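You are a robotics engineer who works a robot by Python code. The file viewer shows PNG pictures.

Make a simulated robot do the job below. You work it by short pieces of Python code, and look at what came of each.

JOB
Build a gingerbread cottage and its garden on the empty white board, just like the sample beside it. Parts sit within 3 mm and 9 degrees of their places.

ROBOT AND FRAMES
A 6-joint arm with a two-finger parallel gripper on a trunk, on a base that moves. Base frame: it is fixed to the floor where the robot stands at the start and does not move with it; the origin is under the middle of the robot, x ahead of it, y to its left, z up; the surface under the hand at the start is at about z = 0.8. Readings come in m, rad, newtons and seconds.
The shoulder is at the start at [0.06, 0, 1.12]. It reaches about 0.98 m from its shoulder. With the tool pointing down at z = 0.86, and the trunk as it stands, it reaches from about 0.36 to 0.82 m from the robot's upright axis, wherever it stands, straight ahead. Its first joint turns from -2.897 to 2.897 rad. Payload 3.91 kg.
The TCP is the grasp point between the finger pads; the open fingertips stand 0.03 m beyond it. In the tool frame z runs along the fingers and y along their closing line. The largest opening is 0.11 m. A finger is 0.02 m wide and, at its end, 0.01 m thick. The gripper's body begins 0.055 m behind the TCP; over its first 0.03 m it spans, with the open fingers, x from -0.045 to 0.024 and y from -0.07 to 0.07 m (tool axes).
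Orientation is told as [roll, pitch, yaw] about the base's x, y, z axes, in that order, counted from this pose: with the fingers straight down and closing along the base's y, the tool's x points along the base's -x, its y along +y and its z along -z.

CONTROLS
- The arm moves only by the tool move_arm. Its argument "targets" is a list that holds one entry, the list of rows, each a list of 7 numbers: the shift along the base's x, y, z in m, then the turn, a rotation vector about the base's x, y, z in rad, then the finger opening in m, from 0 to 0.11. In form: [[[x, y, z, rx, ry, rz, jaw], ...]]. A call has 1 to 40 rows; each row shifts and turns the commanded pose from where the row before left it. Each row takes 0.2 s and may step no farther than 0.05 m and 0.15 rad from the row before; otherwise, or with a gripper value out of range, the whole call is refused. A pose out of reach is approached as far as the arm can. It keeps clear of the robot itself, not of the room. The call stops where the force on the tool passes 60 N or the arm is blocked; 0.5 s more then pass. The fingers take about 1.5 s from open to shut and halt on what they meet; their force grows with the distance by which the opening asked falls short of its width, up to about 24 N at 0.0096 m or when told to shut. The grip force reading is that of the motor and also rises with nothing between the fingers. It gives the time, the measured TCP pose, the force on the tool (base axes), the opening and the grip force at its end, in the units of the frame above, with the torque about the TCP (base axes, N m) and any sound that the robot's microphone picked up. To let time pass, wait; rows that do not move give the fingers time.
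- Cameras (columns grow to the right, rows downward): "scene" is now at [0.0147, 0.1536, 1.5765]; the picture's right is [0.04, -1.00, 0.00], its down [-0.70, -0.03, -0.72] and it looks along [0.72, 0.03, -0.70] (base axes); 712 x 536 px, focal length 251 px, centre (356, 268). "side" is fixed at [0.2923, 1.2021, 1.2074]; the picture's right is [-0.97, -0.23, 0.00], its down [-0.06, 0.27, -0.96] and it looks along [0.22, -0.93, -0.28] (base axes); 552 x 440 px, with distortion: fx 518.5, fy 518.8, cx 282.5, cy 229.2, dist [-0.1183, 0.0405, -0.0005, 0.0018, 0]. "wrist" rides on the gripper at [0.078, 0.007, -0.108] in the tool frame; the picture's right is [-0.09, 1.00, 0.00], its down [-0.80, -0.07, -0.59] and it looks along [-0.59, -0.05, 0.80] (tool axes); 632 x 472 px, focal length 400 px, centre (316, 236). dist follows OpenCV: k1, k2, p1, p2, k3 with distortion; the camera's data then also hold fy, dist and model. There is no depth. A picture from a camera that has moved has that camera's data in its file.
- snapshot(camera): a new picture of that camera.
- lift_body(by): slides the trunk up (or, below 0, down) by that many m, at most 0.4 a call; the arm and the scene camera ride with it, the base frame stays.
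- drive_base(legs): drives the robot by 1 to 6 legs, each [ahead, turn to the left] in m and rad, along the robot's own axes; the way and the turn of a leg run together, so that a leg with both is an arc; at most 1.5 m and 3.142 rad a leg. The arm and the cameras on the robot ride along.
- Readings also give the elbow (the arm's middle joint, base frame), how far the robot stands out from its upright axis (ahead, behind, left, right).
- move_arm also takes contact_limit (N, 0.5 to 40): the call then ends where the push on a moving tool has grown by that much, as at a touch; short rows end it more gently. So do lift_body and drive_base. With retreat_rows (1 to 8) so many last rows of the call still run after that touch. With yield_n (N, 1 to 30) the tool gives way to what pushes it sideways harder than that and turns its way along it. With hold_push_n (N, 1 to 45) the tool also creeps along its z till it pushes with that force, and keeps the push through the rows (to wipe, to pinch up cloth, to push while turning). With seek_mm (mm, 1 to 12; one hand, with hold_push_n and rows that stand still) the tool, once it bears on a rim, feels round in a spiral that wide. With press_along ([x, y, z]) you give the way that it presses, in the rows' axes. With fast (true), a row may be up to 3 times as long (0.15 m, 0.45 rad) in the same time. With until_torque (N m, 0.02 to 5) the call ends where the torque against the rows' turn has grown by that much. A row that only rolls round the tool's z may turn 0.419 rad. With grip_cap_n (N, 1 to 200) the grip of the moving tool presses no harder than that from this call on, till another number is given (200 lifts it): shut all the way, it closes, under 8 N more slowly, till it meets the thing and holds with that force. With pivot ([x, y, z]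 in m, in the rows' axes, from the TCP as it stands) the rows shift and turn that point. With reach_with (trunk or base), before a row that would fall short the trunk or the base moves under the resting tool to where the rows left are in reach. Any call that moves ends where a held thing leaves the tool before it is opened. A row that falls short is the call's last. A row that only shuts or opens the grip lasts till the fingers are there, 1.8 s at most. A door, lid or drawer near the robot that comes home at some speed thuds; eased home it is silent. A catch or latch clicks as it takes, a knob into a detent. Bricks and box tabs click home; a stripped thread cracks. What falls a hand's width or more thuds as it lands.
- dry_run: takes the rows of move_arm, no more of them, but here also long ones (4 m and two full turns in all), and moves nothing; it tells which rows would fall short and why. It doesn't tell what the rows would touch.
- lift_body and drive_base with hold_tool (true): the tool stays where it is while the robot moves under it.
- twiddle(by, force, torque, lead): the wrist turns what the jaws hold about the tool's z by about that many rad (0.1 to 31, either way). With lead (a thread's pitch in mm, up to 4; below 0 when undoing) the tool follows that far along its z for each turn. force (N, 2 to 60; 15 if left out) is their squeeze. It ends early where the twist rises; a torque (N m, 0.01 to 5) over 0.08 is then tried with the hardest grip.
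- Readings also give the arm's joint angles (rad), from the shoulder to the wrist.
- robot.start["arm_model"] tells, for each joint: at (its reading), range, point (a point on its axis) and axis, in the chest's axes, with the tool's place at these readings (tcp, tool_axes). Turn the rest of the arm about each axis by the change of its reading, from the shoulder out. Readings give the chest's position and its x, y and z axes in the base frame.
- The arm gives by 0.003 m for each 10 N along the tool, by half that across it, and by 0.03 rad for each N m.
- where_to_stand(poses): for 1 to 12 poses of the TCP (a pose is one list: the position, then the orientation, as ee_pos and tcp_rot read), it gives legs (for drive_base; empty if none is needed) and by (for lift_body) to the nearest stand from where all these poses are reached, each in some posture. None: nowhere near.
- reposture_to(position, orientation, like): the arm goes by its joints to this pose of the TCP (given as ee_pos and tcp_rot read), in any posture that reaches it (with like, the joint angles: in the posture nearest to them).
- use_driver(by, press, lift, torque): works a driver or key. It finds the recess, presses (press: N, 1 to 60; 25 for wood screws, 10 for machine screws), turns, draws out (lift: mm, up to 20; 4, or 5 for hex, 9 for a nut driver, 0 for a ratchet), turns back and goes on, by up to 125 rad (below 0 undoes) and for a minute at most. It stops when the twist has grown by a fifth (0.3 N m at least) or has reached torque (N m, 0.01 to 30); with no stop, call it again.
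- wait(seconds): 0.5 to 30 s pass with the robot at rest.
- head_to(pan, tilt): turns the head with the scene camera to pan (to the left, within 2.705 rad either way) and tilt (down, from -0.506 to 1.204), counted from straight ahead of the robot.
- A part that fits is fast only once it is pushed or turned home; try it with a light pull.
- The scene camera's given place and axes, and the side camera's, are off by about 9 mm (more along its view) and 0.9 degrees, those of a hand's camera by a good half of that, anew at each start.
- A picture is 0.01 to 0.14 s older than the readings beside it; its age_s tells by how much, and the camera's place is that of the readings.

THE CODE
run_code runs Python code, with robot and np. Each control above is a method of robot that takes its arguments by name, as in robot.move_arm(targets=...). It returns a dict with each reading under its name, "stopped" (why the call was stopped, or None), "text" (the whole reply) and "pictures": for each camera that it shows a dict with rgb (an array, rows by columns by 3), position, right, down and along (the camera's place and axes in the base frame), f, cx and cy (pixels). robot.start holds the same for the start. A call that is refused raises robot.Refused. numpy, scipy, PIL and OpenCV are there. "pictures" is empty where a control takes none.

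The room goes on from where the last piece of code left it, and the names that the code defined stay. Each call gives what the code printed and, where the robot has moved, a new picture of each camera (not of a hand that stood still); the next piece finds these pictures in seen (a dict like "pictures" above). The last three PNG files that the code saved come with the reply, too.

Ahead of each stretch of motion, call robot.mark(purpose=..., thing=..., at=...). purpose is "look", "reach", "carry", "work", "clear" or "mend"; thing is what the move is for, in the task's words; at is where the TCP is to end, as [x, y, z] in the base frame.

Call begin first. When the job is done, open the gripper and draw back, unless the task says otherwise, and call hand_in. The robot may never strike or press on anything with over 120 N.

Request:
begin()

```text
The code runs in /workdir/runs/start0.
t: 0.0
ee_pos: [0.494, -0.0733, 1.1267]
tcp_rot: [-0.001, 0.001, 0.001]
force: [0.8, 0.4, -0.8]
wrist_torque: [0.01, 0.01, 0.02]
finger_gap: 0.1103
gripper_force: 0.1
joint angles: [0.168, 0.183, 0.0, 1.976, 0.0, 0.983, -0.168]
elbow: [0.1663, -0.0166, 1.5093]
trunk travel left (down, up): [-0.545, 0.065]
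robot x, y, heading: [-0.0002, -0.0011, 0.003]
stands out: [0.543, 0.26, 0.263, 0.263]
chest position: [0.0004, 0.0003, 1.1201]
chest axes: [[1.0, 0.0, -0.0001], [0.0, 1.0, 0.0], [0.0001, 0.0, 1.0]]
head pan, tilt: [0.038, 0.771]
at 0 s; pictures: scene, wrist, side
```

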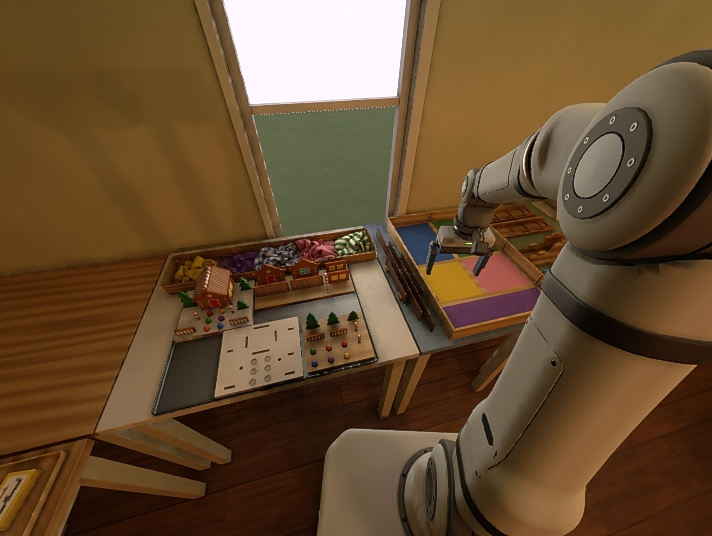

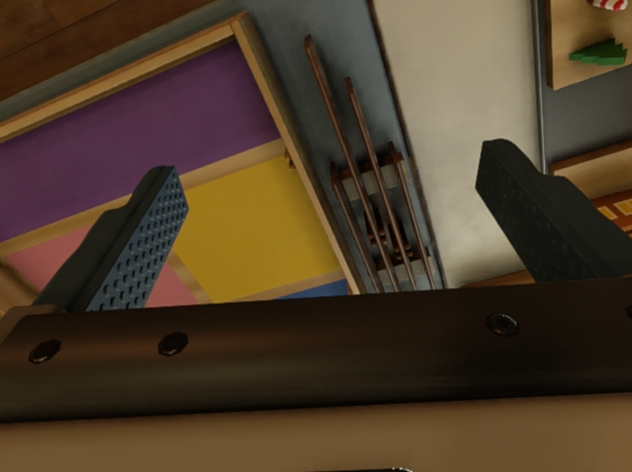

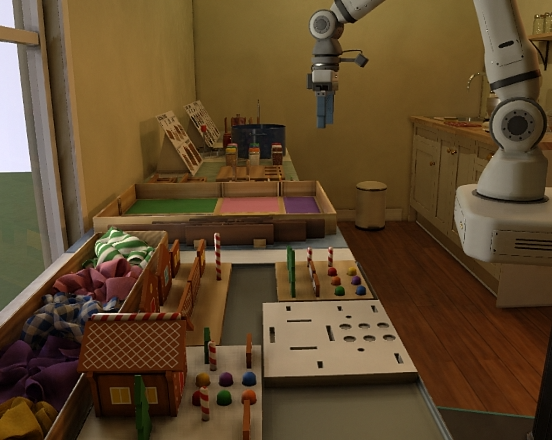

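```python
import numpy as np, cv2, os
from PIL import Image
print(robot.start.keys())
P=robot.start['pictures']
for k,v in P.items():
    print(k,{a:(b if a!='rgb' else b.shape) for a,b in v.items()})
print(robot.start['arm_model'])
def crop(im,x0,y0,x1,y1,s,name):
    c=cv2.resize(im[y0:y1,x0:x1],None,fx=s,fy=s,interpolation=cv2.INTER_CUBIC)
    Image.fromarray(c).save(name)
crop(P['scene']['rgb'],150,220,420,420,5,'a.png')
crop(P['side']['rgb'],60,210,440,440,3.5,'b.png')
print(os.getcwd(), os.listdir('.'))
```

```text
dict_keys(['stopped', 'text', 't', 'ee_pos', 'tcp_rot', 'force', 'wrist_torque', 'finger_gap', 'gripper_force', 'joint angles', 'elbow', 'trunk travel left (down, up)', 'robot x, y, heading', 'stands out', 'chest position', 'chest axes', 'head pan, tilt', 'pictures', 'arm_model'])
scene {'position': array([0.0147, 0.1536, 1.5765]), 'right': array([ 0.0391, -0.9992,  0.    ]), 'down': array([-0.6969, -0.0273, -0.7167]), 'along': array([ 0.7161,  0.028 , -0.6974]), 'f': 250.7, 'cx': 356.0, 'cy': 268.0, 'age_s': 0.086, 'rgb': (536, 712, 3)}
wrist {'position': array([ 0.415 , -0.0655,  1.2373]), 'right': array([ 8.640e-02,  9.962e-01, -3.000e-04]), 'down': array([ 0.8016, -0.0693,  0.5939]), 'along': array([ 0.5915, -0.0516, -0.8046]), 'f': 399.9, 'cx': 316.0, 'cy': 236.0, 'age_s': 0.085, 'rgb': (472, 632, 3)}
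side {'position': array([0.2923, 1.2021, 1.2074]), 'right': array([-0.9729, -0.2312,  0.    ]), 'down': array([-0.0642,  0.2703, -0.9606]), 'along': array([ 0.2221, -0.9346, -0.2779]), 'f': 518.5, 'cx': 282.5, 'cy': 229.2, 'fy': 518.8, 'dist': array([-0.1183,  0.0405, -0.0005,  0.0018,  0.    ]), 'model': 'radial', 'age_s': 0.079, 'rgb': (440, 552, 3)}
{'at': [0.16773, 0.18413, 0.0, 1.97501, 0.0, 0.98262, -0.16773], 'range': [[-2.86234, 2.86234], [-1.46608, 2.05949], [0.0, 0.0], [0.03491, 2.56563], [-2.86234, 2.86234], [-2.00713, 2.00713], [-3.00197, 3.00197]], 'point': [[0.0599, 0.0, -0.1598], [0.0599, 0.0, 0.0002], [0.0815, -0.0037, 0.1181], [0.1687, -0.0185, 0.3865], [0.2865, -0.0384, 0.3523], [0.4929, -0.0733, 0.2127], [0.4929, -0.0733, 0.1427]], 'axis': [[0.0001, 0.0, -1.0], [0.167, 0.986, 0.0], [0.0, 0.0, 0.0], [0.167, 0.986, 0.0], [0.8203, -0.1389, -0.5548], [0.1669, 0.986, 0.0], [0.0, 0.0, -1.0]], 'slides': [False, False, False, False, False, False, False], 'tcp': [0.4929, -0.0733, 0.0077], 'tool_axes': [[-1.0, -0.0001, 0.0], [-0.0001, 1.0, 0.0], [0.0, 0.0, -1.0]]}
/workdir/runs/start0 ['now.json', '.link', '.new', 'a.png', '.mark', '.shown', 'printed.txt', 'pics', 'b.png']
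at 0 s; pictures: a.png, b.png
```

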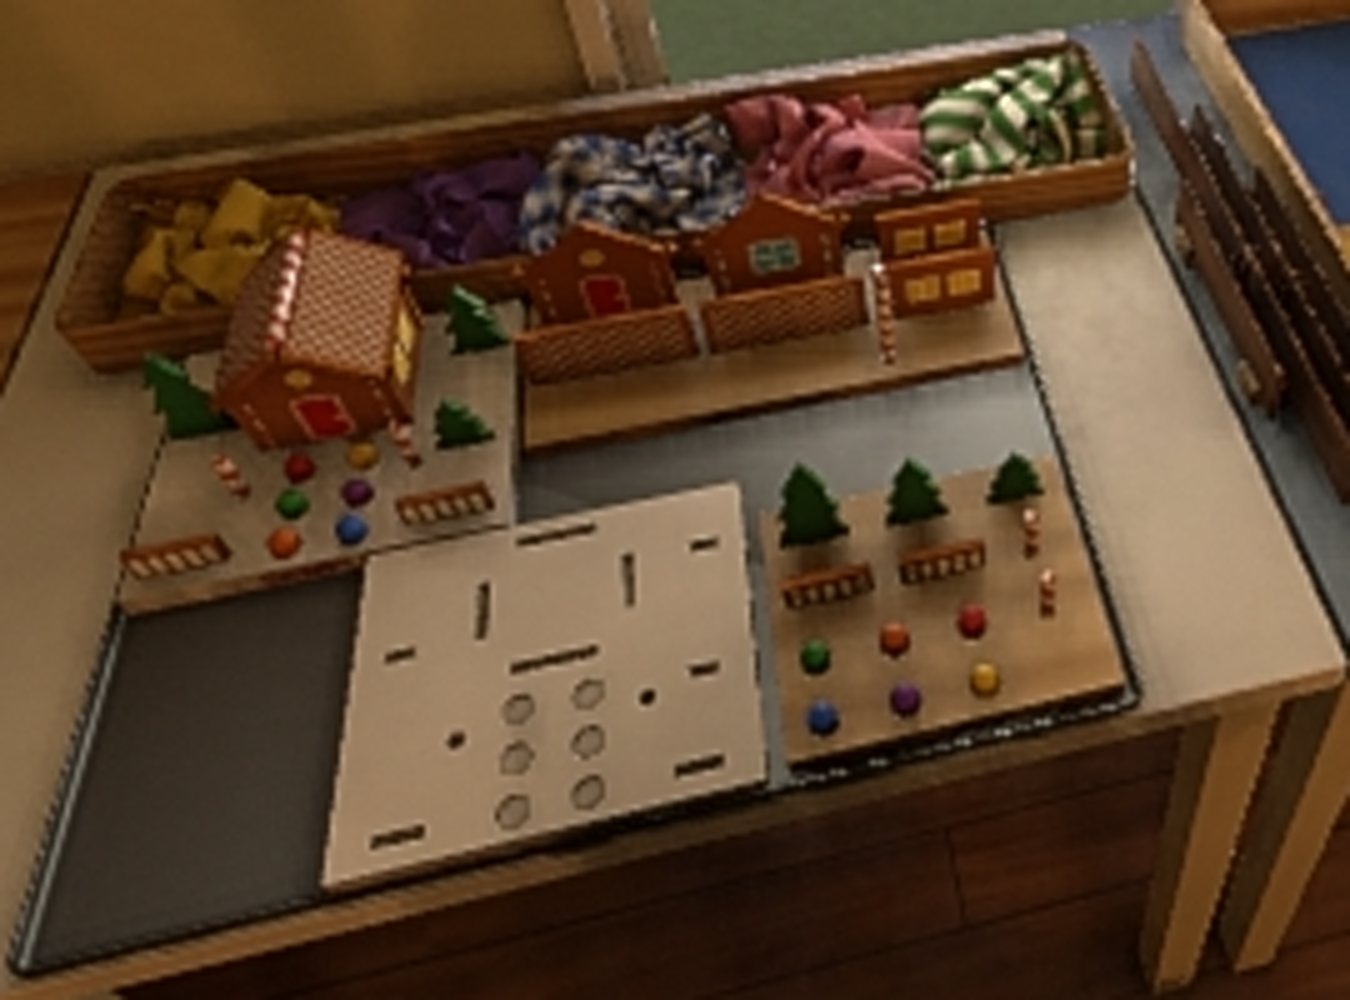

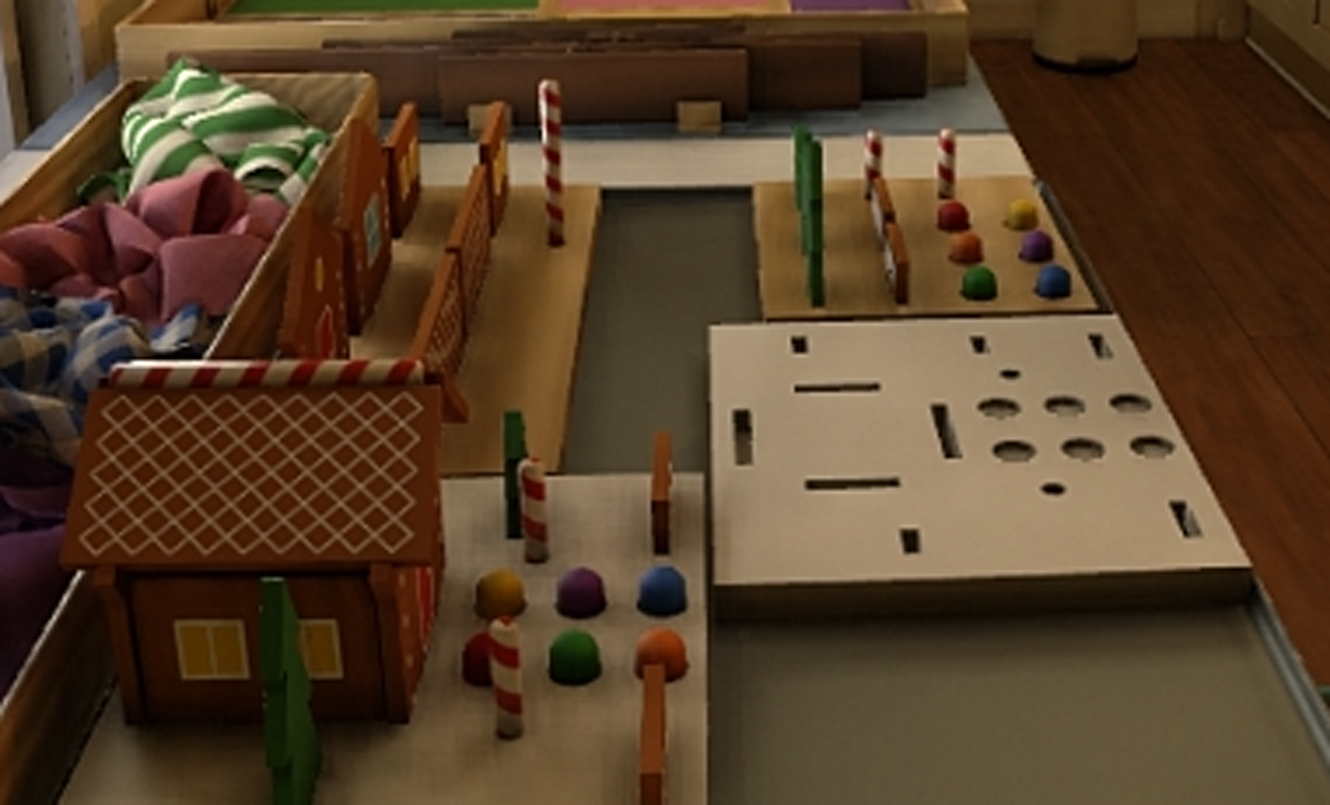

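```python
from scipy.spatial.transform import Rotation as Rot
from scipy.optimize import least_squares
def camR(c): return np.array([c['right'],c['down'],c['along']])
def ray(c,u,v):
    fy=c.get('fy',c['f'])
    if 'dist' in c:
        K=np.array([[c['f'],0,c['cx']],[0,fy,c['cy']],[0,0,1.]])
        p=cv2.undistortPoints(np.array([[[u,v]]],float),K,np.array(c['dist'],float))[0,0]
    else: p=[(u-c['cx'])/c['f'],(v-c['cy'])/fy]
    d=camR(c).T@np.array([p[0],p[1],1.]); return np.array(c['position'],float),d/np.linalg.norm(d)
def proj(c,X):
    X=np.atleast_2d(X); q=(X-c['position'])@camR(c).T
    x=q[:,0]/q[:,2]; y=q[:,1]/q[:,2]
    if 'dist' in c:
        k1,k2,p1,p2,k3=c['dist']; r2=x*x+y*y; s=1+k1*r2+k2*r2*r2+k3*r2**3
        x,y=x*s+2*p1*x*y+p2*(r2+2*x*x), y*s+p1*(r2+2*y*y)+2*p2*x*y
    return np.c_[c['cx']+c['f']*x,c['cy']+c.get('fy',c['f'])*y]
def onz(c,u,v,z):
    o,d=ray(c,u,v); return o+d*(z-o[2])/d[2]
def tri(obs):
    A=np.zeros((3,3));b=np.zeros(3)
    for c,u,v in obs:
        o,d=ray(c,u,v); M=np.eye(3)-np.outer(d,d); A+=M;b+=M@o
    X=np.linalg.solve(A,b)
    return X,[np.round(proj(c,X)[0]-[u,v],1) for c,u,v in obs]
np.set_printoptions(precision=4,suppress=True,linewidth=160)
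S=P['scene'];D=P['side']
sa=lambda x,y:(150+x/5-0.4,220+y/5-0.4)
sb=lambda x,y:(60+x/3.5-.36,210+y/3.5-.36)
pts={'FL':((324,886),(1250,568)),'FR':((767,778),(1113,315)),'BR':((738,484),(710,326)),'BL':((366,556),(714,585)),
'caneL':((456,740),(1053,489)),'caneR':((647,696),(1010,374)),'rodtop':((878,268),(548,82)),'red':((972,620),(953,213)),'blue':((822,716),(1052,281)),'ridgeF':((275,340),(425,370)),'ridgeB':((297,235),(112,373))}
for k,(a,b) in pts.items():
    print(k,*tri([(S,*sa(*a)),(D,*sb(*b))]))
```

```text
FL [0.2539 0.5609 0.8257] [array([ 0.5, -0.9]), array([1.7, 0.7])]
FR [0.3228 0.3239 0.8249] [array([ 0.1, -0.4]), array([0.6, 0.3])]
BR [0.5254 0.384  0.8265] [array([-0.1,  0.7]), array([-1.1, -0.8])]
BL [0.4567 0.6233 0.83  ] [array([-0.1,  0.3]), array([-0.7, -0.5])]
caneL [0.3367 0.5169 0.8274] [array([ 0.1, -0.2]), array([0.4, 0.2])]
caneR [0.3682 0.4082 0.8268] [array([-0. ,  0.1]), array([-0.2, -0.1])]
rodtop [0.6461 0.2902 0.9233] [array([0. , 1.5]), array([-2., -2.])]
red [0.4249 0.2088 0.8313] [array([-0. ,  0.3]), array([-0.4, -0.2])]
blue [0.3584 0.2963 0.8299] [array([-0. ,  0.1]), array([-0.1, -0. ])]
ridgeF [0.5457 0.6816 0.9404] [array([-0.1,  1.8]), array([-3.6, -3.2])]
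ridgeB [0.6475 0.7134 0.9407] [array([0.1, 1.2]), array([-2.6, -2.7])]
at 0 s; pictures: none, as the robot has not moved
```

```python
def snap(cam,n=1):
    acc=None
    for i in range(n):
        r=robot.snapshot(camera=cam); c=r['pictures'][cam]
        acc=c['rgb'].astype(float) if acc is None else acc+c['rgb']
    c=dict(c); c['rgb']=np.clip(acc/n+.5,0,255).astype(np.uint8); c['r']={k:v for k,v in r.items() if k not in('pictures','text')}
    return c
S=snap('scene',4);D=snap('side',4)
print(S['r'])
print(np.abs(S['rgb'].astype(int)-P['scene']['rgb']).mean())
th=np.radians(16.6); e1=np.array([np.cos(th),np.sin(th),0]); e2=np.array([-np.sin(th),np.cos(th),0])
ab=lambda X:np.array([X@e1,X@e2,X[2]])
for k,(a,b) in {'doorpeak':((583,222),(305,203)),'winpeak':((760,195),(358,112)),'sideB_R':((980,202),(410,103)),'sideF_R':((994,250),(498,103)),'roof2_R':((862,278),(480,168)),'yellow':((985,678),(1022,212)),'tree1':((802,464),(815,142)),'cane2':((1047,570),(947,130))}.items():
    X,e=tri([(S,*sa(*a)),(D,*sb(*b))]); print(k,X,ab(X),np.hypot(*X[:2]),e)
for k,(u,v,z) in {'tabFR':(419,354,.8),'tabFL':(95,432,.8),'lefttab':(93,441,.8),'lefttab2':(66,535,.8),'box':(345,430,.95),'box2':(325,450,.95),'leg':(385,417,0),'legL':(228,460,0)}.items():
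    X=onz(S,u,v,z);print(k,X,ab(X))
def gam(im,g=0.7): return (255*(im/255.)**g).astype(np.uint8)
crop(gam(S['rgb']),165,250,275,350,10,'a.png')
crop(gam(D['rgb']),65,300,275,440,6,'b.png')
crop(gam(D['rgb']),130,225,380,345,5,'c.png')
```

```text
{'stopped': None, 'taken': ''}
0.6454167016043378
doorpeak [0.6787 0.515  0.9298] [0.7975 0.2996 0.9298] 0.8519196224756858 [array([0.1, 1.6]), array([-2.6, -2.7])]
winpeak [0.7136 0.3885 0.9308] [0.7948 0.1684 0.9308] 0.8124639333416457 [array([0.1, 1.4]), array([-2. , -2.1])]
sideB_R [0.7625 0.2249 0.8835] [ 0.7949 -0.0023  0.8835] 0.7949392594163316 [array([0.1, 1.5]), array([-2. , -2.1])]
sideF_R [0.7098 0.2105 0.8823] [ 0.7403 -0.0011  0.8823] 0.7403138569130797 [array([0. , 1.4]), array([-1.7, -1.7])]
roof2_R [0.6806 0.3111 0.8766] [0.7411 0.1037 0.8766] 0.7483099480579524 [array([0. , 1.4]), array([-2. , -1.9])]
yellow [0.3856 0.1977 0.8311] [0.426  0.0793 0.8311] 0.43332695624089324 [array([-0. ,  0.3]), array([-0.4, -0.2])]
tree1 [0.4855 0.3206 0.9083] [0.5568 0.1685 0.9083] 0.581793923283791 [array([-0.1,  1. ]), array([-1.3, -1. ])]
cane2 [0.4386 0.1609 0.8677] [0.4662 0.0289 0.8677] 0.4671357609285541 [array([-0.1,  1.1]), array([-1.3, -0.9])]
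tabFR [ 0.4155 -0.0378  0.8   ] [ 0.3874 -0.1549  0.8   ]
tabFL [0.1608 0.853  0.8   ] [0.3978 0.7715 0.8   ]
lefttab [0.1412 0.8424 0.8   ] [0.376 0.767 0.8  ]
lefttab2 [-0.0232  0.7675  0.8   ] [0.197  0.7421 0.8   ]
box [0.1572 0.1829 0.95  ] [0.2029 0.1303 0.95  ]
box2 [0.1203 0.2214 0.95  ] [0.1786 0.1778 0.95  ]
leg [0.4447 0.0079 0.    ] [ 0.4285 -0.1195  0.    ]
legL [0.2201 0.8079 0.    ] [0.4418 0.7113 0.    ]
at 0 s; pictures: a.png, b.png, c.png
```

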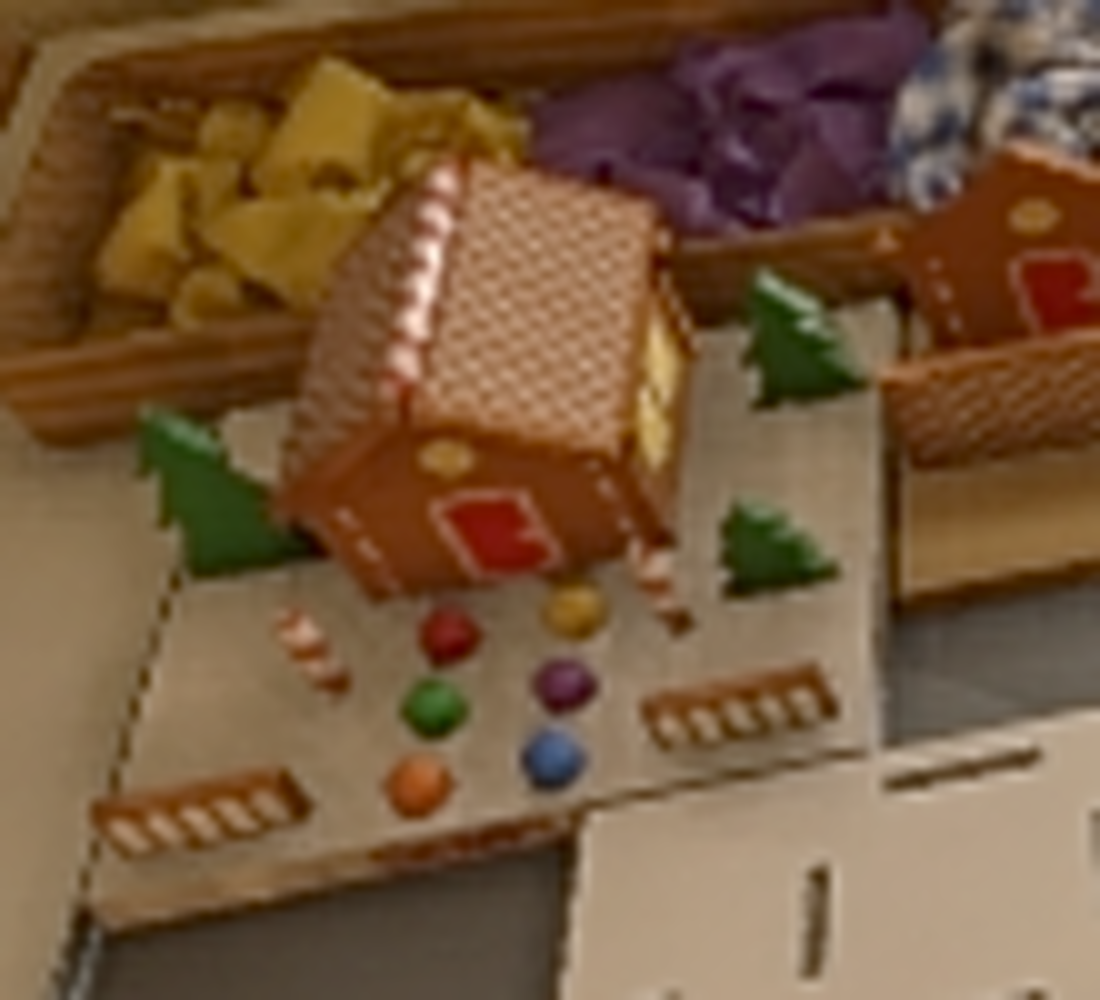

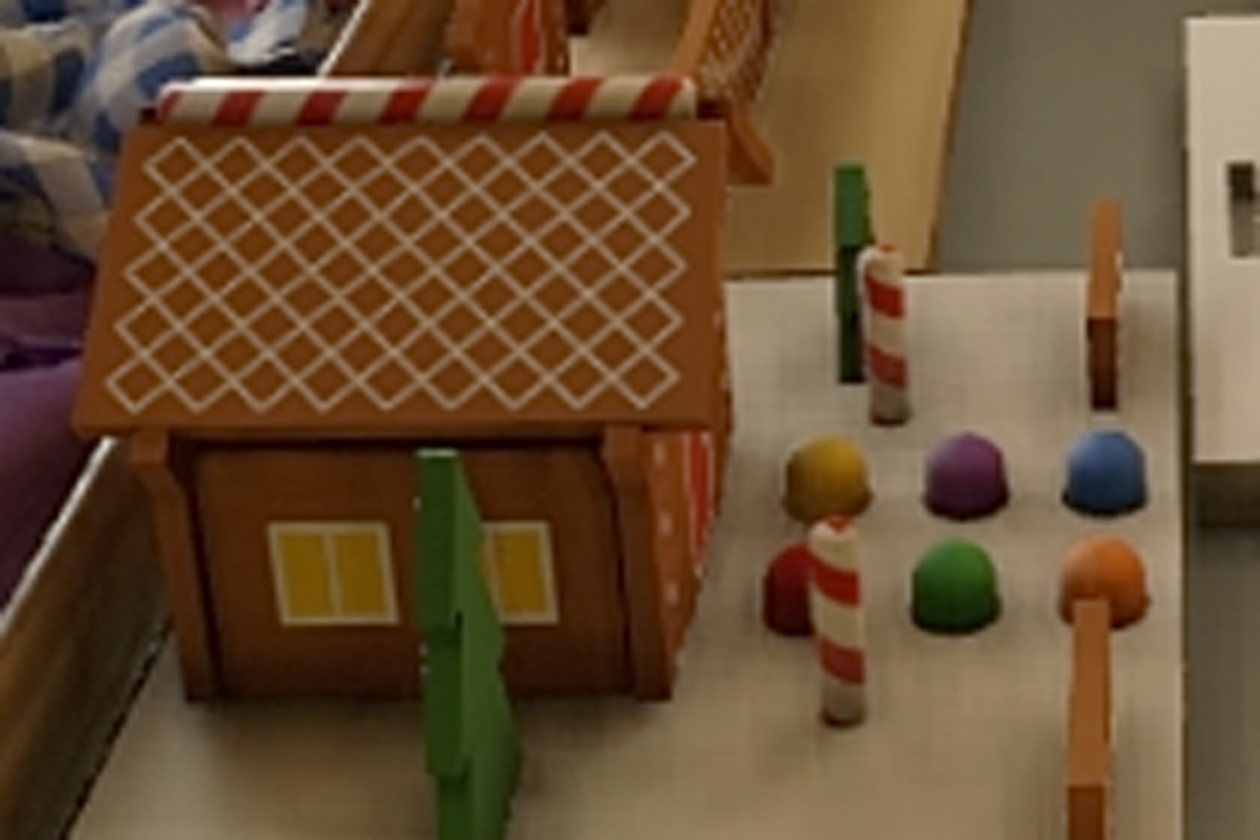

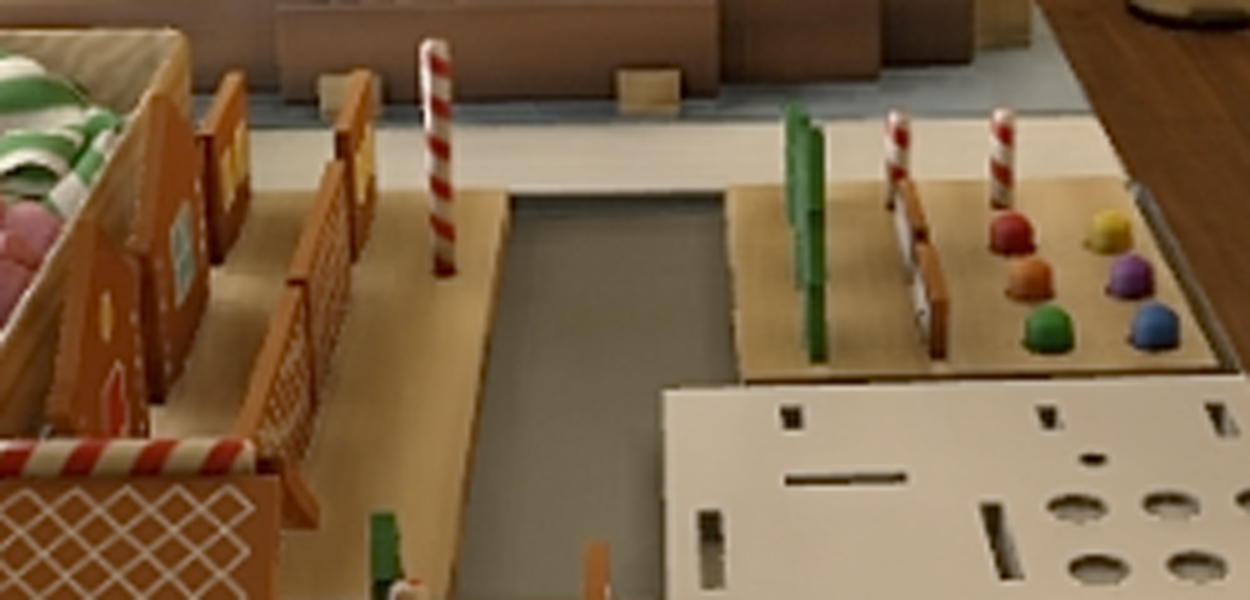

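```python
LOG=[]
def keep(r,tag):
    d={k:v for k,v in r.items() if k!='text'}; d['tag']=tag; LOG.append(d); return d
keep(robot.start,'start')
robot.mark(purpose='reach',thing='side wall of the cottage',at=[0.55,0.135,1.127])
r=robot.drive_base(legs=[[0.065,0.4]])
print(r['text']); keep(r,'drive'); print(r['pictures'].keys())
```

```text
t: 2.0
ee_pos: [0.5504, 0.1266, 1.1283]
tcp_rot: [0.0, 0.0, 0.399]
force: [-0.6, 0.0, -0.6]
wrist_torque: [-0.01, 0.0, 0.01]
finger_gap: 0.1103
gripper_force: 0.0
joint angles: [0.168, 0.183, 0.0, 1.974, 0.0, 0.984, -0.168]
elbow: [0.2248, 0.0538, 1.5044]
trunk travel left (down, up): [-0.545, 0.065]
robot x, y, heading: [0.0683, 0.0029, 0.4]
stands out: [0.543, 0.26, 0.263, 0.263]
chest position: [0.0662, 0.0038, 1.1205]
chest axes: [[0.9215, 0.3885, -0.0002], [-0.3885, 0.9215, -0.0003], [0.0, 0.0003, 1.0]]
head pan, tilt: [0.038, 0.771]
dict_keys([])
at 2 s; pictures: scene, wrist, side
```

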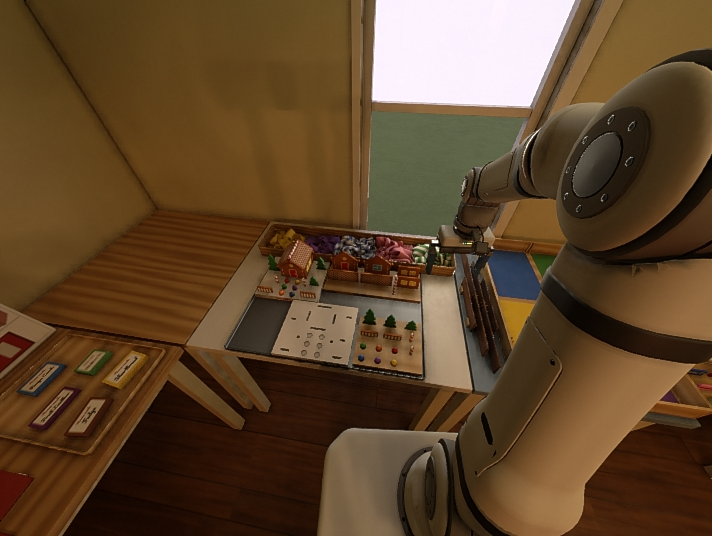

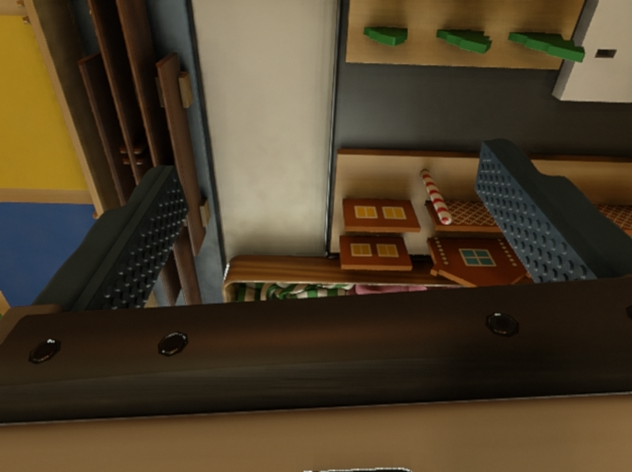

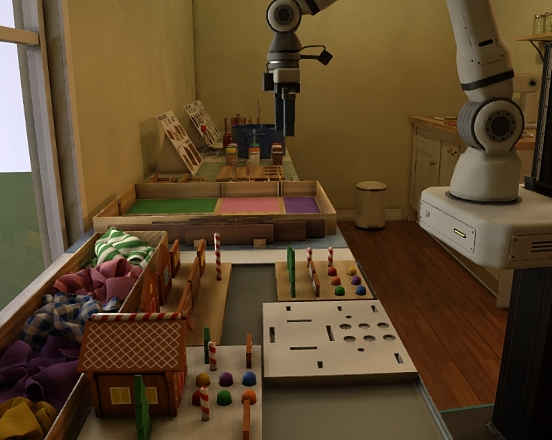

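```python
R0=np.diag([-1.,1,-1])
def Rof(rpy): return Rot.from_euler('xyz',rpy).as_matrix()@R0
def Rz(a): return Rot.from_rotvec([0,0,a]).as_matrix()
V=[]   # wrist views
last=r
def view(tag,n=2):
    c=snap('wrist',n); c['tag']=tag; c['p']=np.array(last['ee_pos'],float); c['R']=Rof(last['tcp_rot']); c['gap']=last['finger_gap']; V.append(c); return c
w=view('v0')
for c,p,R in [(w,w['p'],w['R']),(P['wrist'],np.array(robot.start['ee_pos']),Rof(robot.start['tcp_rot']))]:
    print(R.T@(c['position']-p), camR(c)@R)
S1=snap('scene',3)
im=gam(w['rgb'],0.6)
a=cv2.resize(im[140:320,60:220],None,fx=4,fy=4,interpolation=cv2.INTER_CUBIC); b=cv2.resize(im[120:300,455:615],None,fx=4,fy=4,interpolation=cv2.INTER_CUBIC)
Image.fromarray(np.hstack([a,b])).save('a.png')
crop(gam(w['rgb']),325,135,555,295,6,'b.png')
D1=snap('side',3)
crop(gam(D1['rgb'],.6),240,0,350,150,6,'c.png')
```

```text
[ 0.0772  0.0088 -0.1091] [[-0.09    0.9959 -0.0001]
 [-0.8009 -0.0724 -0.5944]
 [-0.592  -0.0534  0.8042]]
[ 0.0791  0.0078 -0.1105] [[-0.0874  0.9961 -0.0008]
 [-0.8009 -0.0707 -0.5946]
 [-0.5923 -0.0514  0.8041]]
at 2 s; pictures: a.png, b.png, c.png
```

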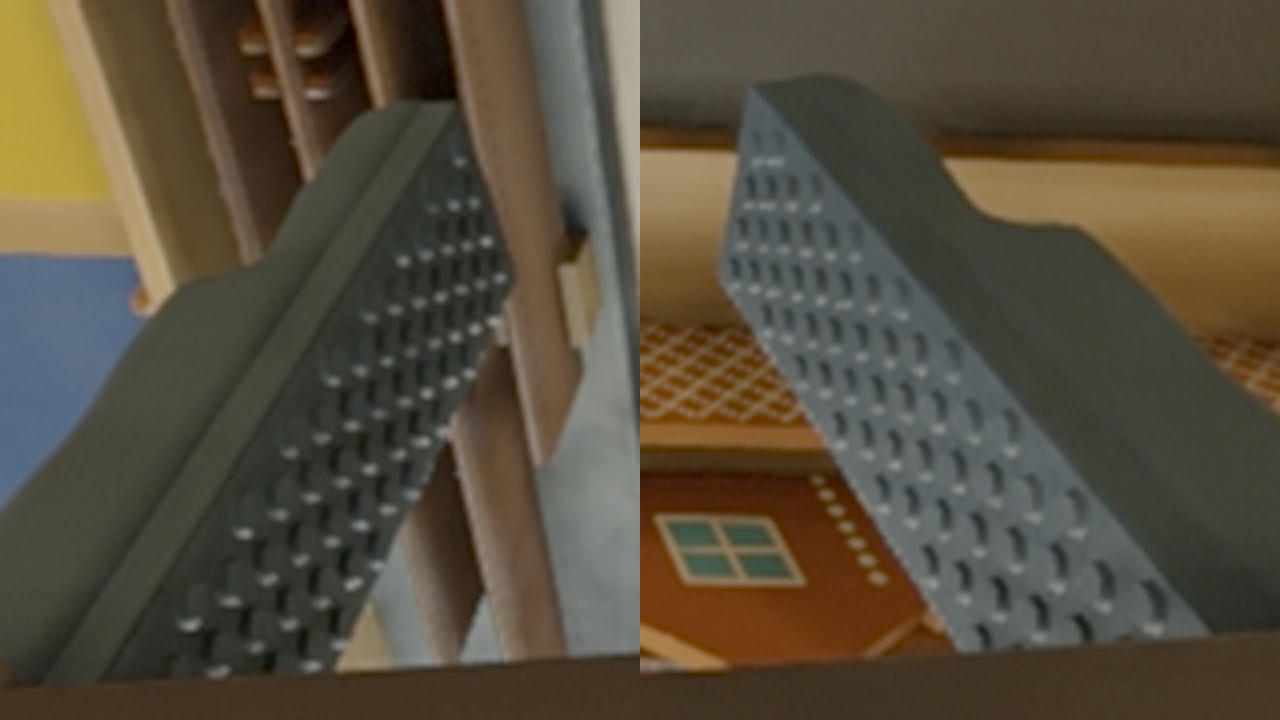

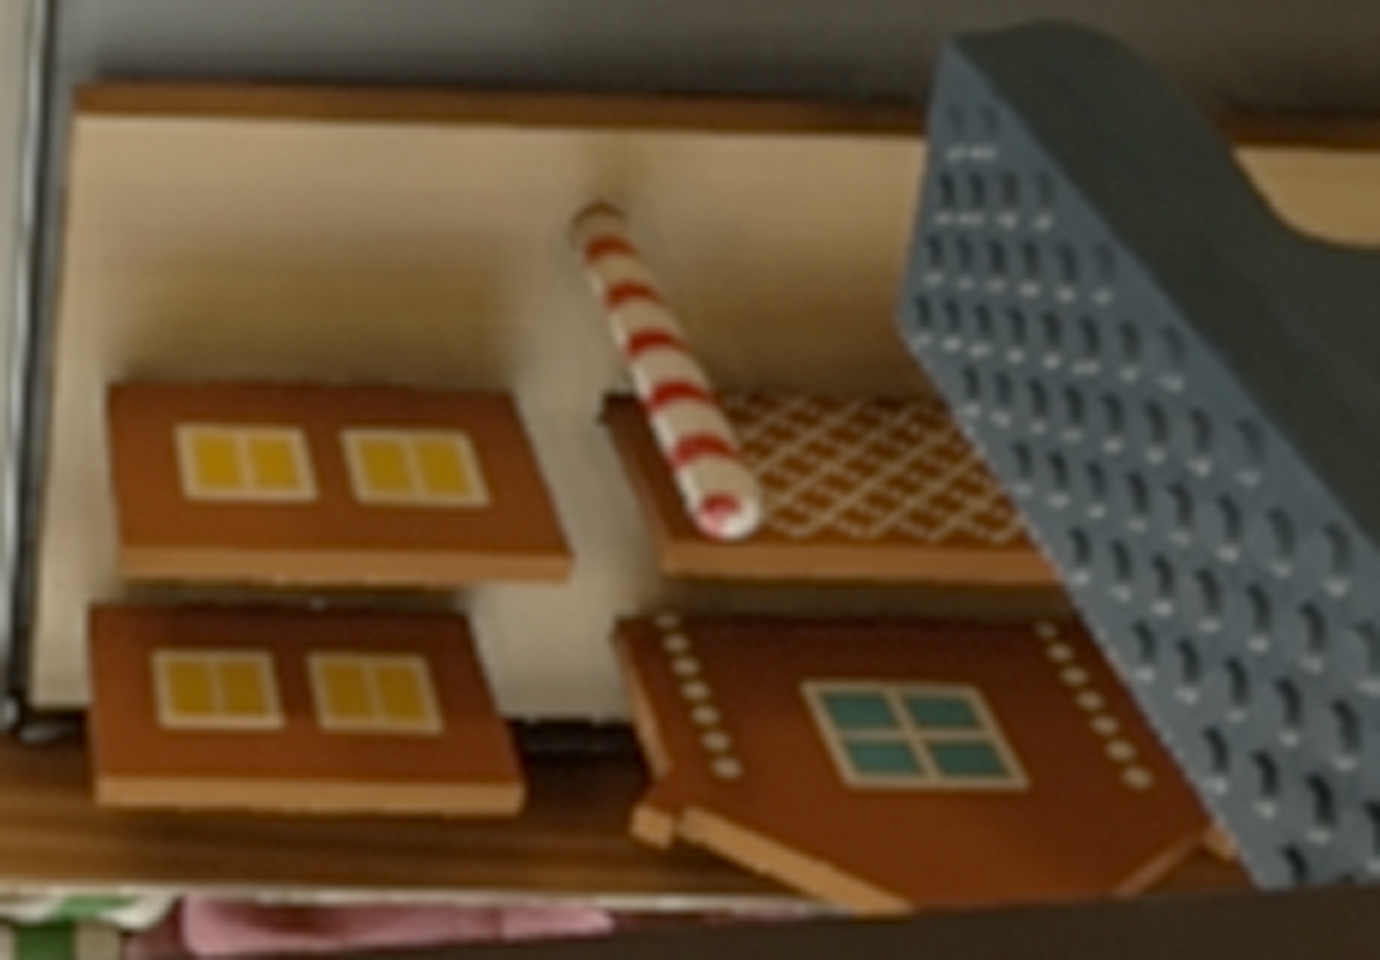

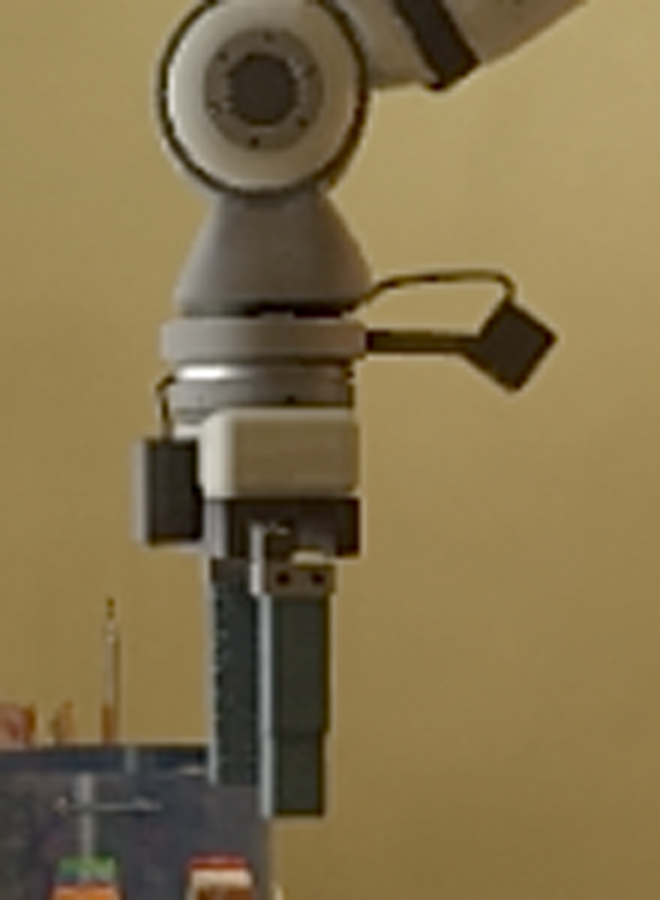

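```python
print(seen['wrist']['position'],w['position'],seen['wrist']['right'],w['right'])
print(r['ee_pos'],r['tcp_rot'],r['joint angles'],r['chest position'])
r2=robot.wait(seconds=0.5); print(r2['text'])
w2=snap('wrist'); print(w2['position'],w2['right'])
print(open('now.json').read()[:1500]); print(os.listdir('pics'))
tips=[(60+456/4-.375,140+103/4-.375),(60+513/4-.375,140+280/4-.375),(455+(752-640)/4-.375,120+86/4-.375),(455+(719-640)/4-.375,120+277/4-.375)]
print(tips)
g=0.1103/2
T=np.array([[.01,-g,.03],[-.01,-g,.03],[.01,g,.03],[-.01,g,.03]])
print(proj(w,w['p']+T@w['R'].T))
```

```text
[0.4758 0.1047 1.2374] [0.4758 0.1047 1.2374] [-0.304   0.9526  0.0001] [-0.304   0.9526  0.0001]
[0.5504, 0.1266, 1.1283] [0.0, 0.0, 0.399] [0.168, 0.183, 0.0, 1.974, 0.0, 0.984, -0.168] [0.0662, 0.0038, 1.1205]
t: 2.6
ee_pos: [0.5491, 0.1269, 1.1283]
tcp_rot: [0.0, 0.0, 0.399]
force: [0.1, 0.5, 0.0]
mean force: [-0.4, 0.29, 0.12]
wrist_torque: [-0.02, 0.0, 0.02]
finger_gap: 0.1103
gripper_force: 0.2
joint angles: [0.168, 0.183, 0.0, 1.974, 0.0, 0.984, -0.168]
elbow: [0.2277, 0.0513, 1.5084]
trunk travel left (down, up): [-0.545, 0.065]
robot x, y, heading: [0.0658, 0.006, 0.398]
stands out: [0.543, 0.26, 0.263, 0.263]
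chest position: [0.0646, 0.003, 1.121]
chest axes: [[0.9215, 0.3885, -0.0001], [-0.3885, 0.9215, 0.0], [0.0001, 0.0, 1.0]]
head pan, tilt: [0.038, 0.771]
[0.4745 0.1037 1.2367] [-0.3054  0.9522  0.0001]
{"scene": "pics/011_scene", "wrist": "pics/011_wrist", "side": "pics/011_side"}
['001_scene.png', '015_scene.json', '019_side.png', '011_side.png', '009_side.png', '000_scene.png', '014_scene.json', '011_scene.png', '002_scene.png', '018_side.png', '011_scene.json', '008_side.json', '017_side.png', '021_wrist.json', '000_wrist.json', '000_scene.json', '001_wrist.json', '006_side.json', '001_side.png', '001_side.json', '005_scene.png', '016_scene.png', '001_wrist.png', '013_wrist.png', '016_scene.json', '005_scene.json', '003_scene.json', '014_scene.png', '003_scene.png', '000_wrist.png', '009_side.json', '006_side.png', '015_scene.png', '007_side.json', '007_side.png', '012_wrist.json', '012_wrist.png', '018_side.json', '021_wrist.png', '017_side.json', '004_scene.json', '011_side.json', '002_scene.json', '000_side.json', '004_scene.png', '008_side.png', '019_side.json', '011_wrist.png', '001_scene.json', '011_wrist.json', '013_wrist.json', '000_side.png']
[(173.625, 165.375), (187.875, 209.625), (482.625, 141.125), (474.375, 188.875)]
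[[167.3388 173.619 ]
 [182.1931 216.4161]
 [455.8922 149.7461]
 [450.0755 195.8628]]
at 3 s; pictures: scene, wrist, side
```

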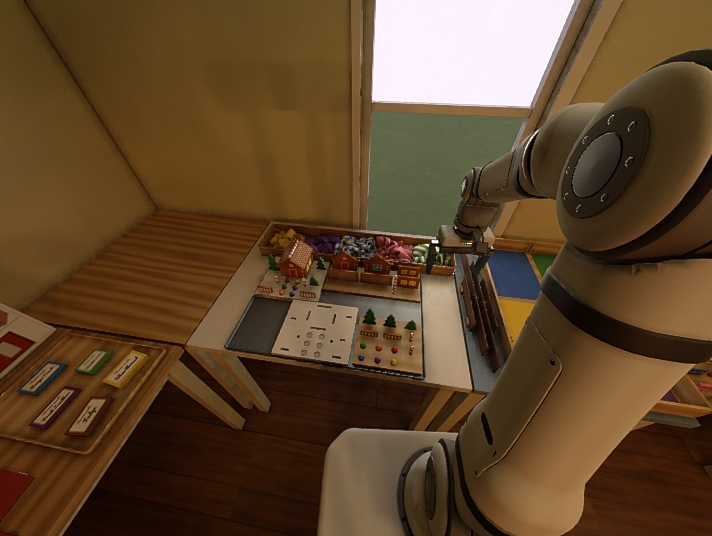

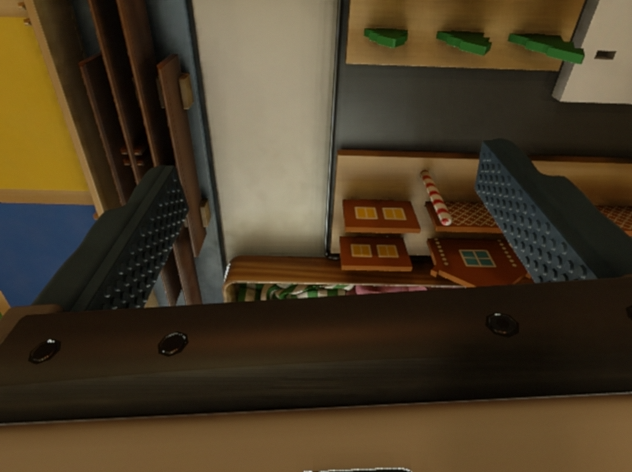

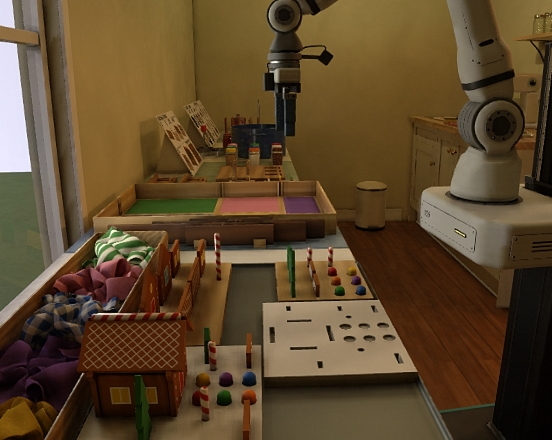

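```python
from scipy.spatial.transform import Slerp
last=r2; V.clear(); view('v0')
CMD={'p':np.array(r2['ee_pos'],float),'R':Rof([0,0,0.399]),'g':0.11}
def W(a,b,z): return a*e1+b*e2+np.array([0,0,z])
def Ryaw(deg): return Rz(th+np.radians(deg))@R0
def plan(wps,vmax=0.04,wmax=0.13,start=None,blend=0.02,ease=True,nmin=1):
    """wps: list of (p,R,g); smooth rows through them (corners rounded by blend)"""
    s=start or CMD
    ps=[s['p']];Rs=[s['R']];gs=[s['g']]
    for p,R,g in wps:
        ps.append(ps[-1] if p is None else np.array(p,float)); Rs.append(Rs[-1] if R is None else R); gs.append(gs[-1] if g is None else g)
    ps=np.array(ps); RR=Rot.from_matrix(np.array(Rs))
    d=[max(np.linalg.norm(ps[i+1]-ps[i])/vmax,(RR[i+1]*RR[i].inv()).magnitude()/wmax,1e-4) for i in range(len(ps)-1)]
    t=np.r_[0,np.cumsum(d)]; T=t[-1]
    n=max(nmin,int(np.ceil(T+(1.0 if ease and T>1 else 0))))
    if ease and n>=3:
        w=np.ones(n); w[0]=w[-1]=0.5
    else: w=np.ones(n)
    u=np.cumsum(w)/w.sum()*T; u[-1]=T
    sl=Slerp(t,RR)
    def pos(x): return np.array([np.interp(x,t,ps[:,k]) for k in range(3)])
    rows=[];pp=ps[0];Rp=RR[0]
    for x in u:
        h=min(blend/vmax,x,T-x)
        p=np.mean([pos(y) for y in np.linspace(x-h,x+h,9)],0) if h>0 else pos(x)
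        R=sl([min(x,T)])[0]
        rows.append([*(p-pp),*(R*Rp.inv()).as_rotvec(),float(np.clip(np.interp(x,t,gs),0,.11))]); pp=p;Rp=R
    return [[float(x) for x in r_] for r_ in rows],{'p':ps[-1],'R':Rs[-1],'g':gs[-1]}
def brief(r):
    p=np.array(r['ee_pos']); rv=Rot.from_matrix(Rof(r['tcp_rot'])@CMD['R'].T).as_rotvec()
    print('t',r['t'],'abz',ab(p),'err mm',np.round((ab(p)-ab(CMD['p']))*1e3,1),'roterr',np.round(rv,3),'F',r['force'],r.get('mean force',''),'T',r['wrist_torque'],'gap',r['finger_gap'],r['gripper_force'],'trunk',r['trunk travel left (down, up)'][1],'STOP' if r['stopped'] else '',r['stopped'] or '',{k:v for k,v in r.items() if 'sound' in k or 'heard' in k} or '')
def run(rows,end,tag='',**kw):
    global last
    r=robot.move_arm(targets=[rows],**kw); last=r; CMD.update(end); 
    d=keep(r,tag); d['cmd']=dict(CMD); brief(r); return r
def go(wps,tag='',vmax=0.04,wmax=0.13,blend=0.02,ease=True,nmin=1,hold=0,**kw):
    rows,end=plan(wps,vmax,wmax,blend=blend,ease=ease,nmin=nmin)
    rows+= [[0,0,0,0,0,0,rows[-1][6]]]*hold
    return run(rows,end,tag,**kw)
def view(tag,n=2):
    c=snap('wrist',n); c['tag']=tag; c['p']=np.array(last['ee_pos'],float); c['R']=Rof(last['tcp_rot']); c['gap']=last['finger_gap']; c['cp']=CMD['p'].copy(); c['cR']=CMD['R'].copy(); c['q']=last['joint angles']; V.append(c); return c
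V[0]['cp']=CMD['p'].copy();V[0]['cR']=CMD['R'].copy()
robot.mark(purpose='reach',thing='blue gumdrop',at=list(W(0.428,0.181,0.86)))
r=go([(W(0.47,0.12,1.05),Ryaw(0),0.11)],'w1'); print(r['text'])
view('v1')
r=go([(W(0.44,0.175,0.97),Ryaw(0),0.09)],'w2'); view('v2')
Image.fromarray(V[1]['rgb']).save('a.png')
```

```text
t 4.3 abz [0.4704 0.119  1.0492] err mm [ 0.4 -1.  -0.8] roterr [-0.002 -0.003  0.002] F [-0.1, 0.2, 0.5]  T [0.01, 0.01, 0.0] gap 0.1103 0.1 trunk 0.065   
t: 4.3
ee_pos: [0.4168, 0.2484, 1.0492]
tcp_rot: [-0.003, -0.002, 0.292]
force: [-0.1, 0.2, 0.5]
wrist_torque: [0.01, 0.01, 0.0]
finger_gap: 0.1103
gripper_force: 0.1
joint angles: [-0.253, 0.154, 0.0, 2.276, -0.007, 0.712, 0.365]
elbow: [0.2008, 0.0844, 1.513]
joints allow a turn about the tool's z of: [2.618, -3.316]
trunk travel left (down, up): [-0.545, 0.065]
robot x, y, heading: [0.0669, -0.0002, 0.396]
stands out: [0.472, 0.26, 0.263, 0.263]
chest position: [0.0665, 0.0037, 1.12]
chest axes: [[0.9214, 0.3885, 0.0], [-0.3885, 0.9214, 0.0001], [0.0001, 0.0, 1.0]]
head pan, tilt: [0.038, 0.771]
t 5.5 abz [0.4399 0.176  0.9705] err mm [-0.1  1.   0.5] roterr [ 0.002 -0.     0.001] F [0.8, -0.1, -0.5]  T [0.05, 0.05, 0.01] gap 0.0896 0.1 trunk 0.065
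at 5 s; pictures: scene, wrist, side, a.png
```

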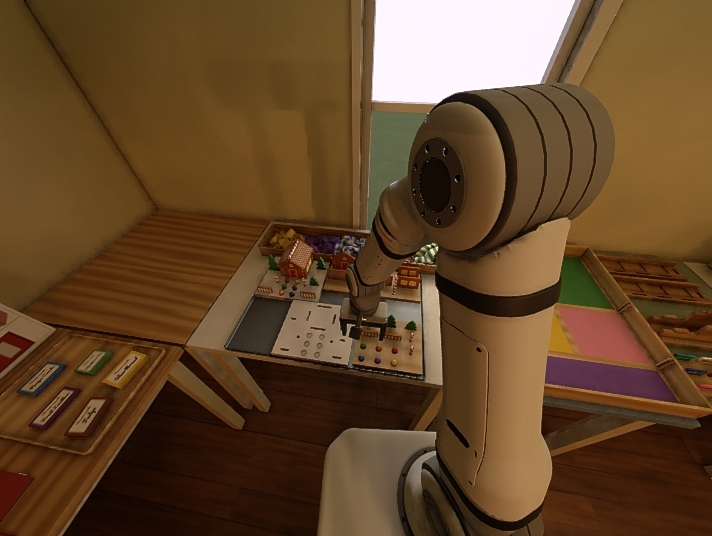

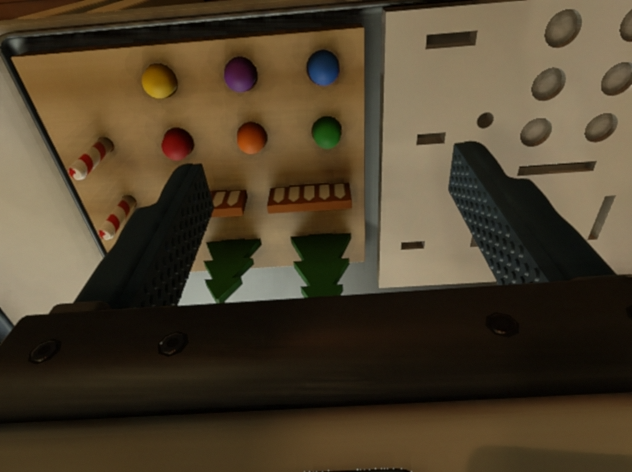

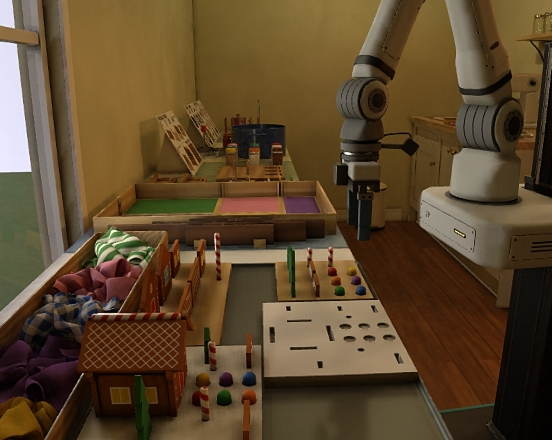

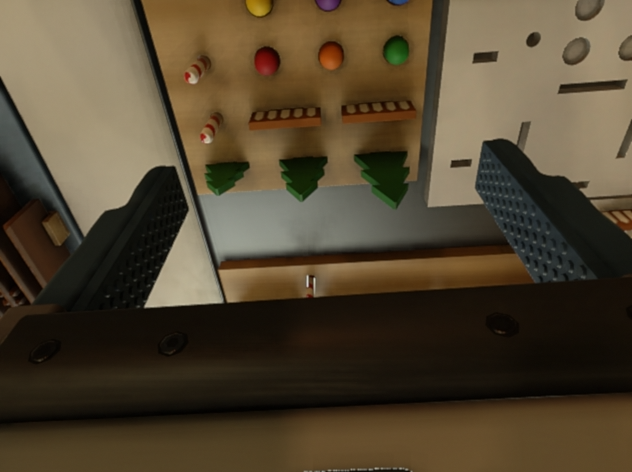

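```python
for c in V: print(c['tag'],c['R'].T@(c['position']-c['p']), Rot.from_matrix((camR(c)@c['R'])@(camR(V[0])@V[0]['R']).T).as_rotvec(), c['age_s'])
def show(im,x0,y0,x1,y1,s,name=None,g=0.75,pts=None,lines=None,step=20):
    c=cv2.resize(gam(im,g)[y0:y1,x0:x1],None,fx=s,fy=s,interpolation=cv2.INTER_CUBIC)
    f=lambda p:(int(round(((p[0]-x0+.5)*s-.5)*16)),int(round(((p[1]-y0+.5)*s-.5)*16)))
    for x in range((x0//step+1)*step,x1,step):
        X=int((x-x0+.5)*s); cv2.line(c,(X,0),(X,8),(0,255,255),1); cv2.putText(c,str(x),(X-12,20),0,0.4,(0,255,255),1)
    for y in range((y0//step+1)*step,y1,step):
        Y=int((y-y0+.5)*s); cv2.line(c,(0,Y),(8,Y),(0,255,255),1); cv2.putText(c,str(y),(10,Y+4),0,0.4,(0,255,255),1)
    if pts is not None:
        for p in pts:
            if np.all(np.abs(p)<2000): cv2.circle(c,f(p),24,(0,255,0),-1,cv2.LINE_AA,4)
    if lines is not None:
        for L in lines:
            for p,q in zip(L[:-1],L[1:]):
                if np.all(np.abs(p)<2000) and np.all(np.abs(q)<2000): cv2.line(c,f(p),f(q),(0,255,255),1,cv2.LINE_AA,4)
    if name: Image.fromarray(c).save(name)
    return c
show(V[2]['rgb'],290,0,632,300,4,'a.png'); show(V[1]['rgb'],340,0,632,230,4,'b.png'); show(V[2]['rgb'],0,20,360,310,4,'c.png');
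```

```text
v0 [ 0.0778  0.0076 -0.1084] [-0. -0. -0.] 0.083
v1 [ 0.0779  0.0085 -0.109 ] [-0.0014  0.0002 -0.0002] 0.086
v2 [ 0.0769  0.0076 -0.1095] [0.0009 0.0007 0.0014] 0.088
at 5 s; pictures: a.png, b.png, c.png
```

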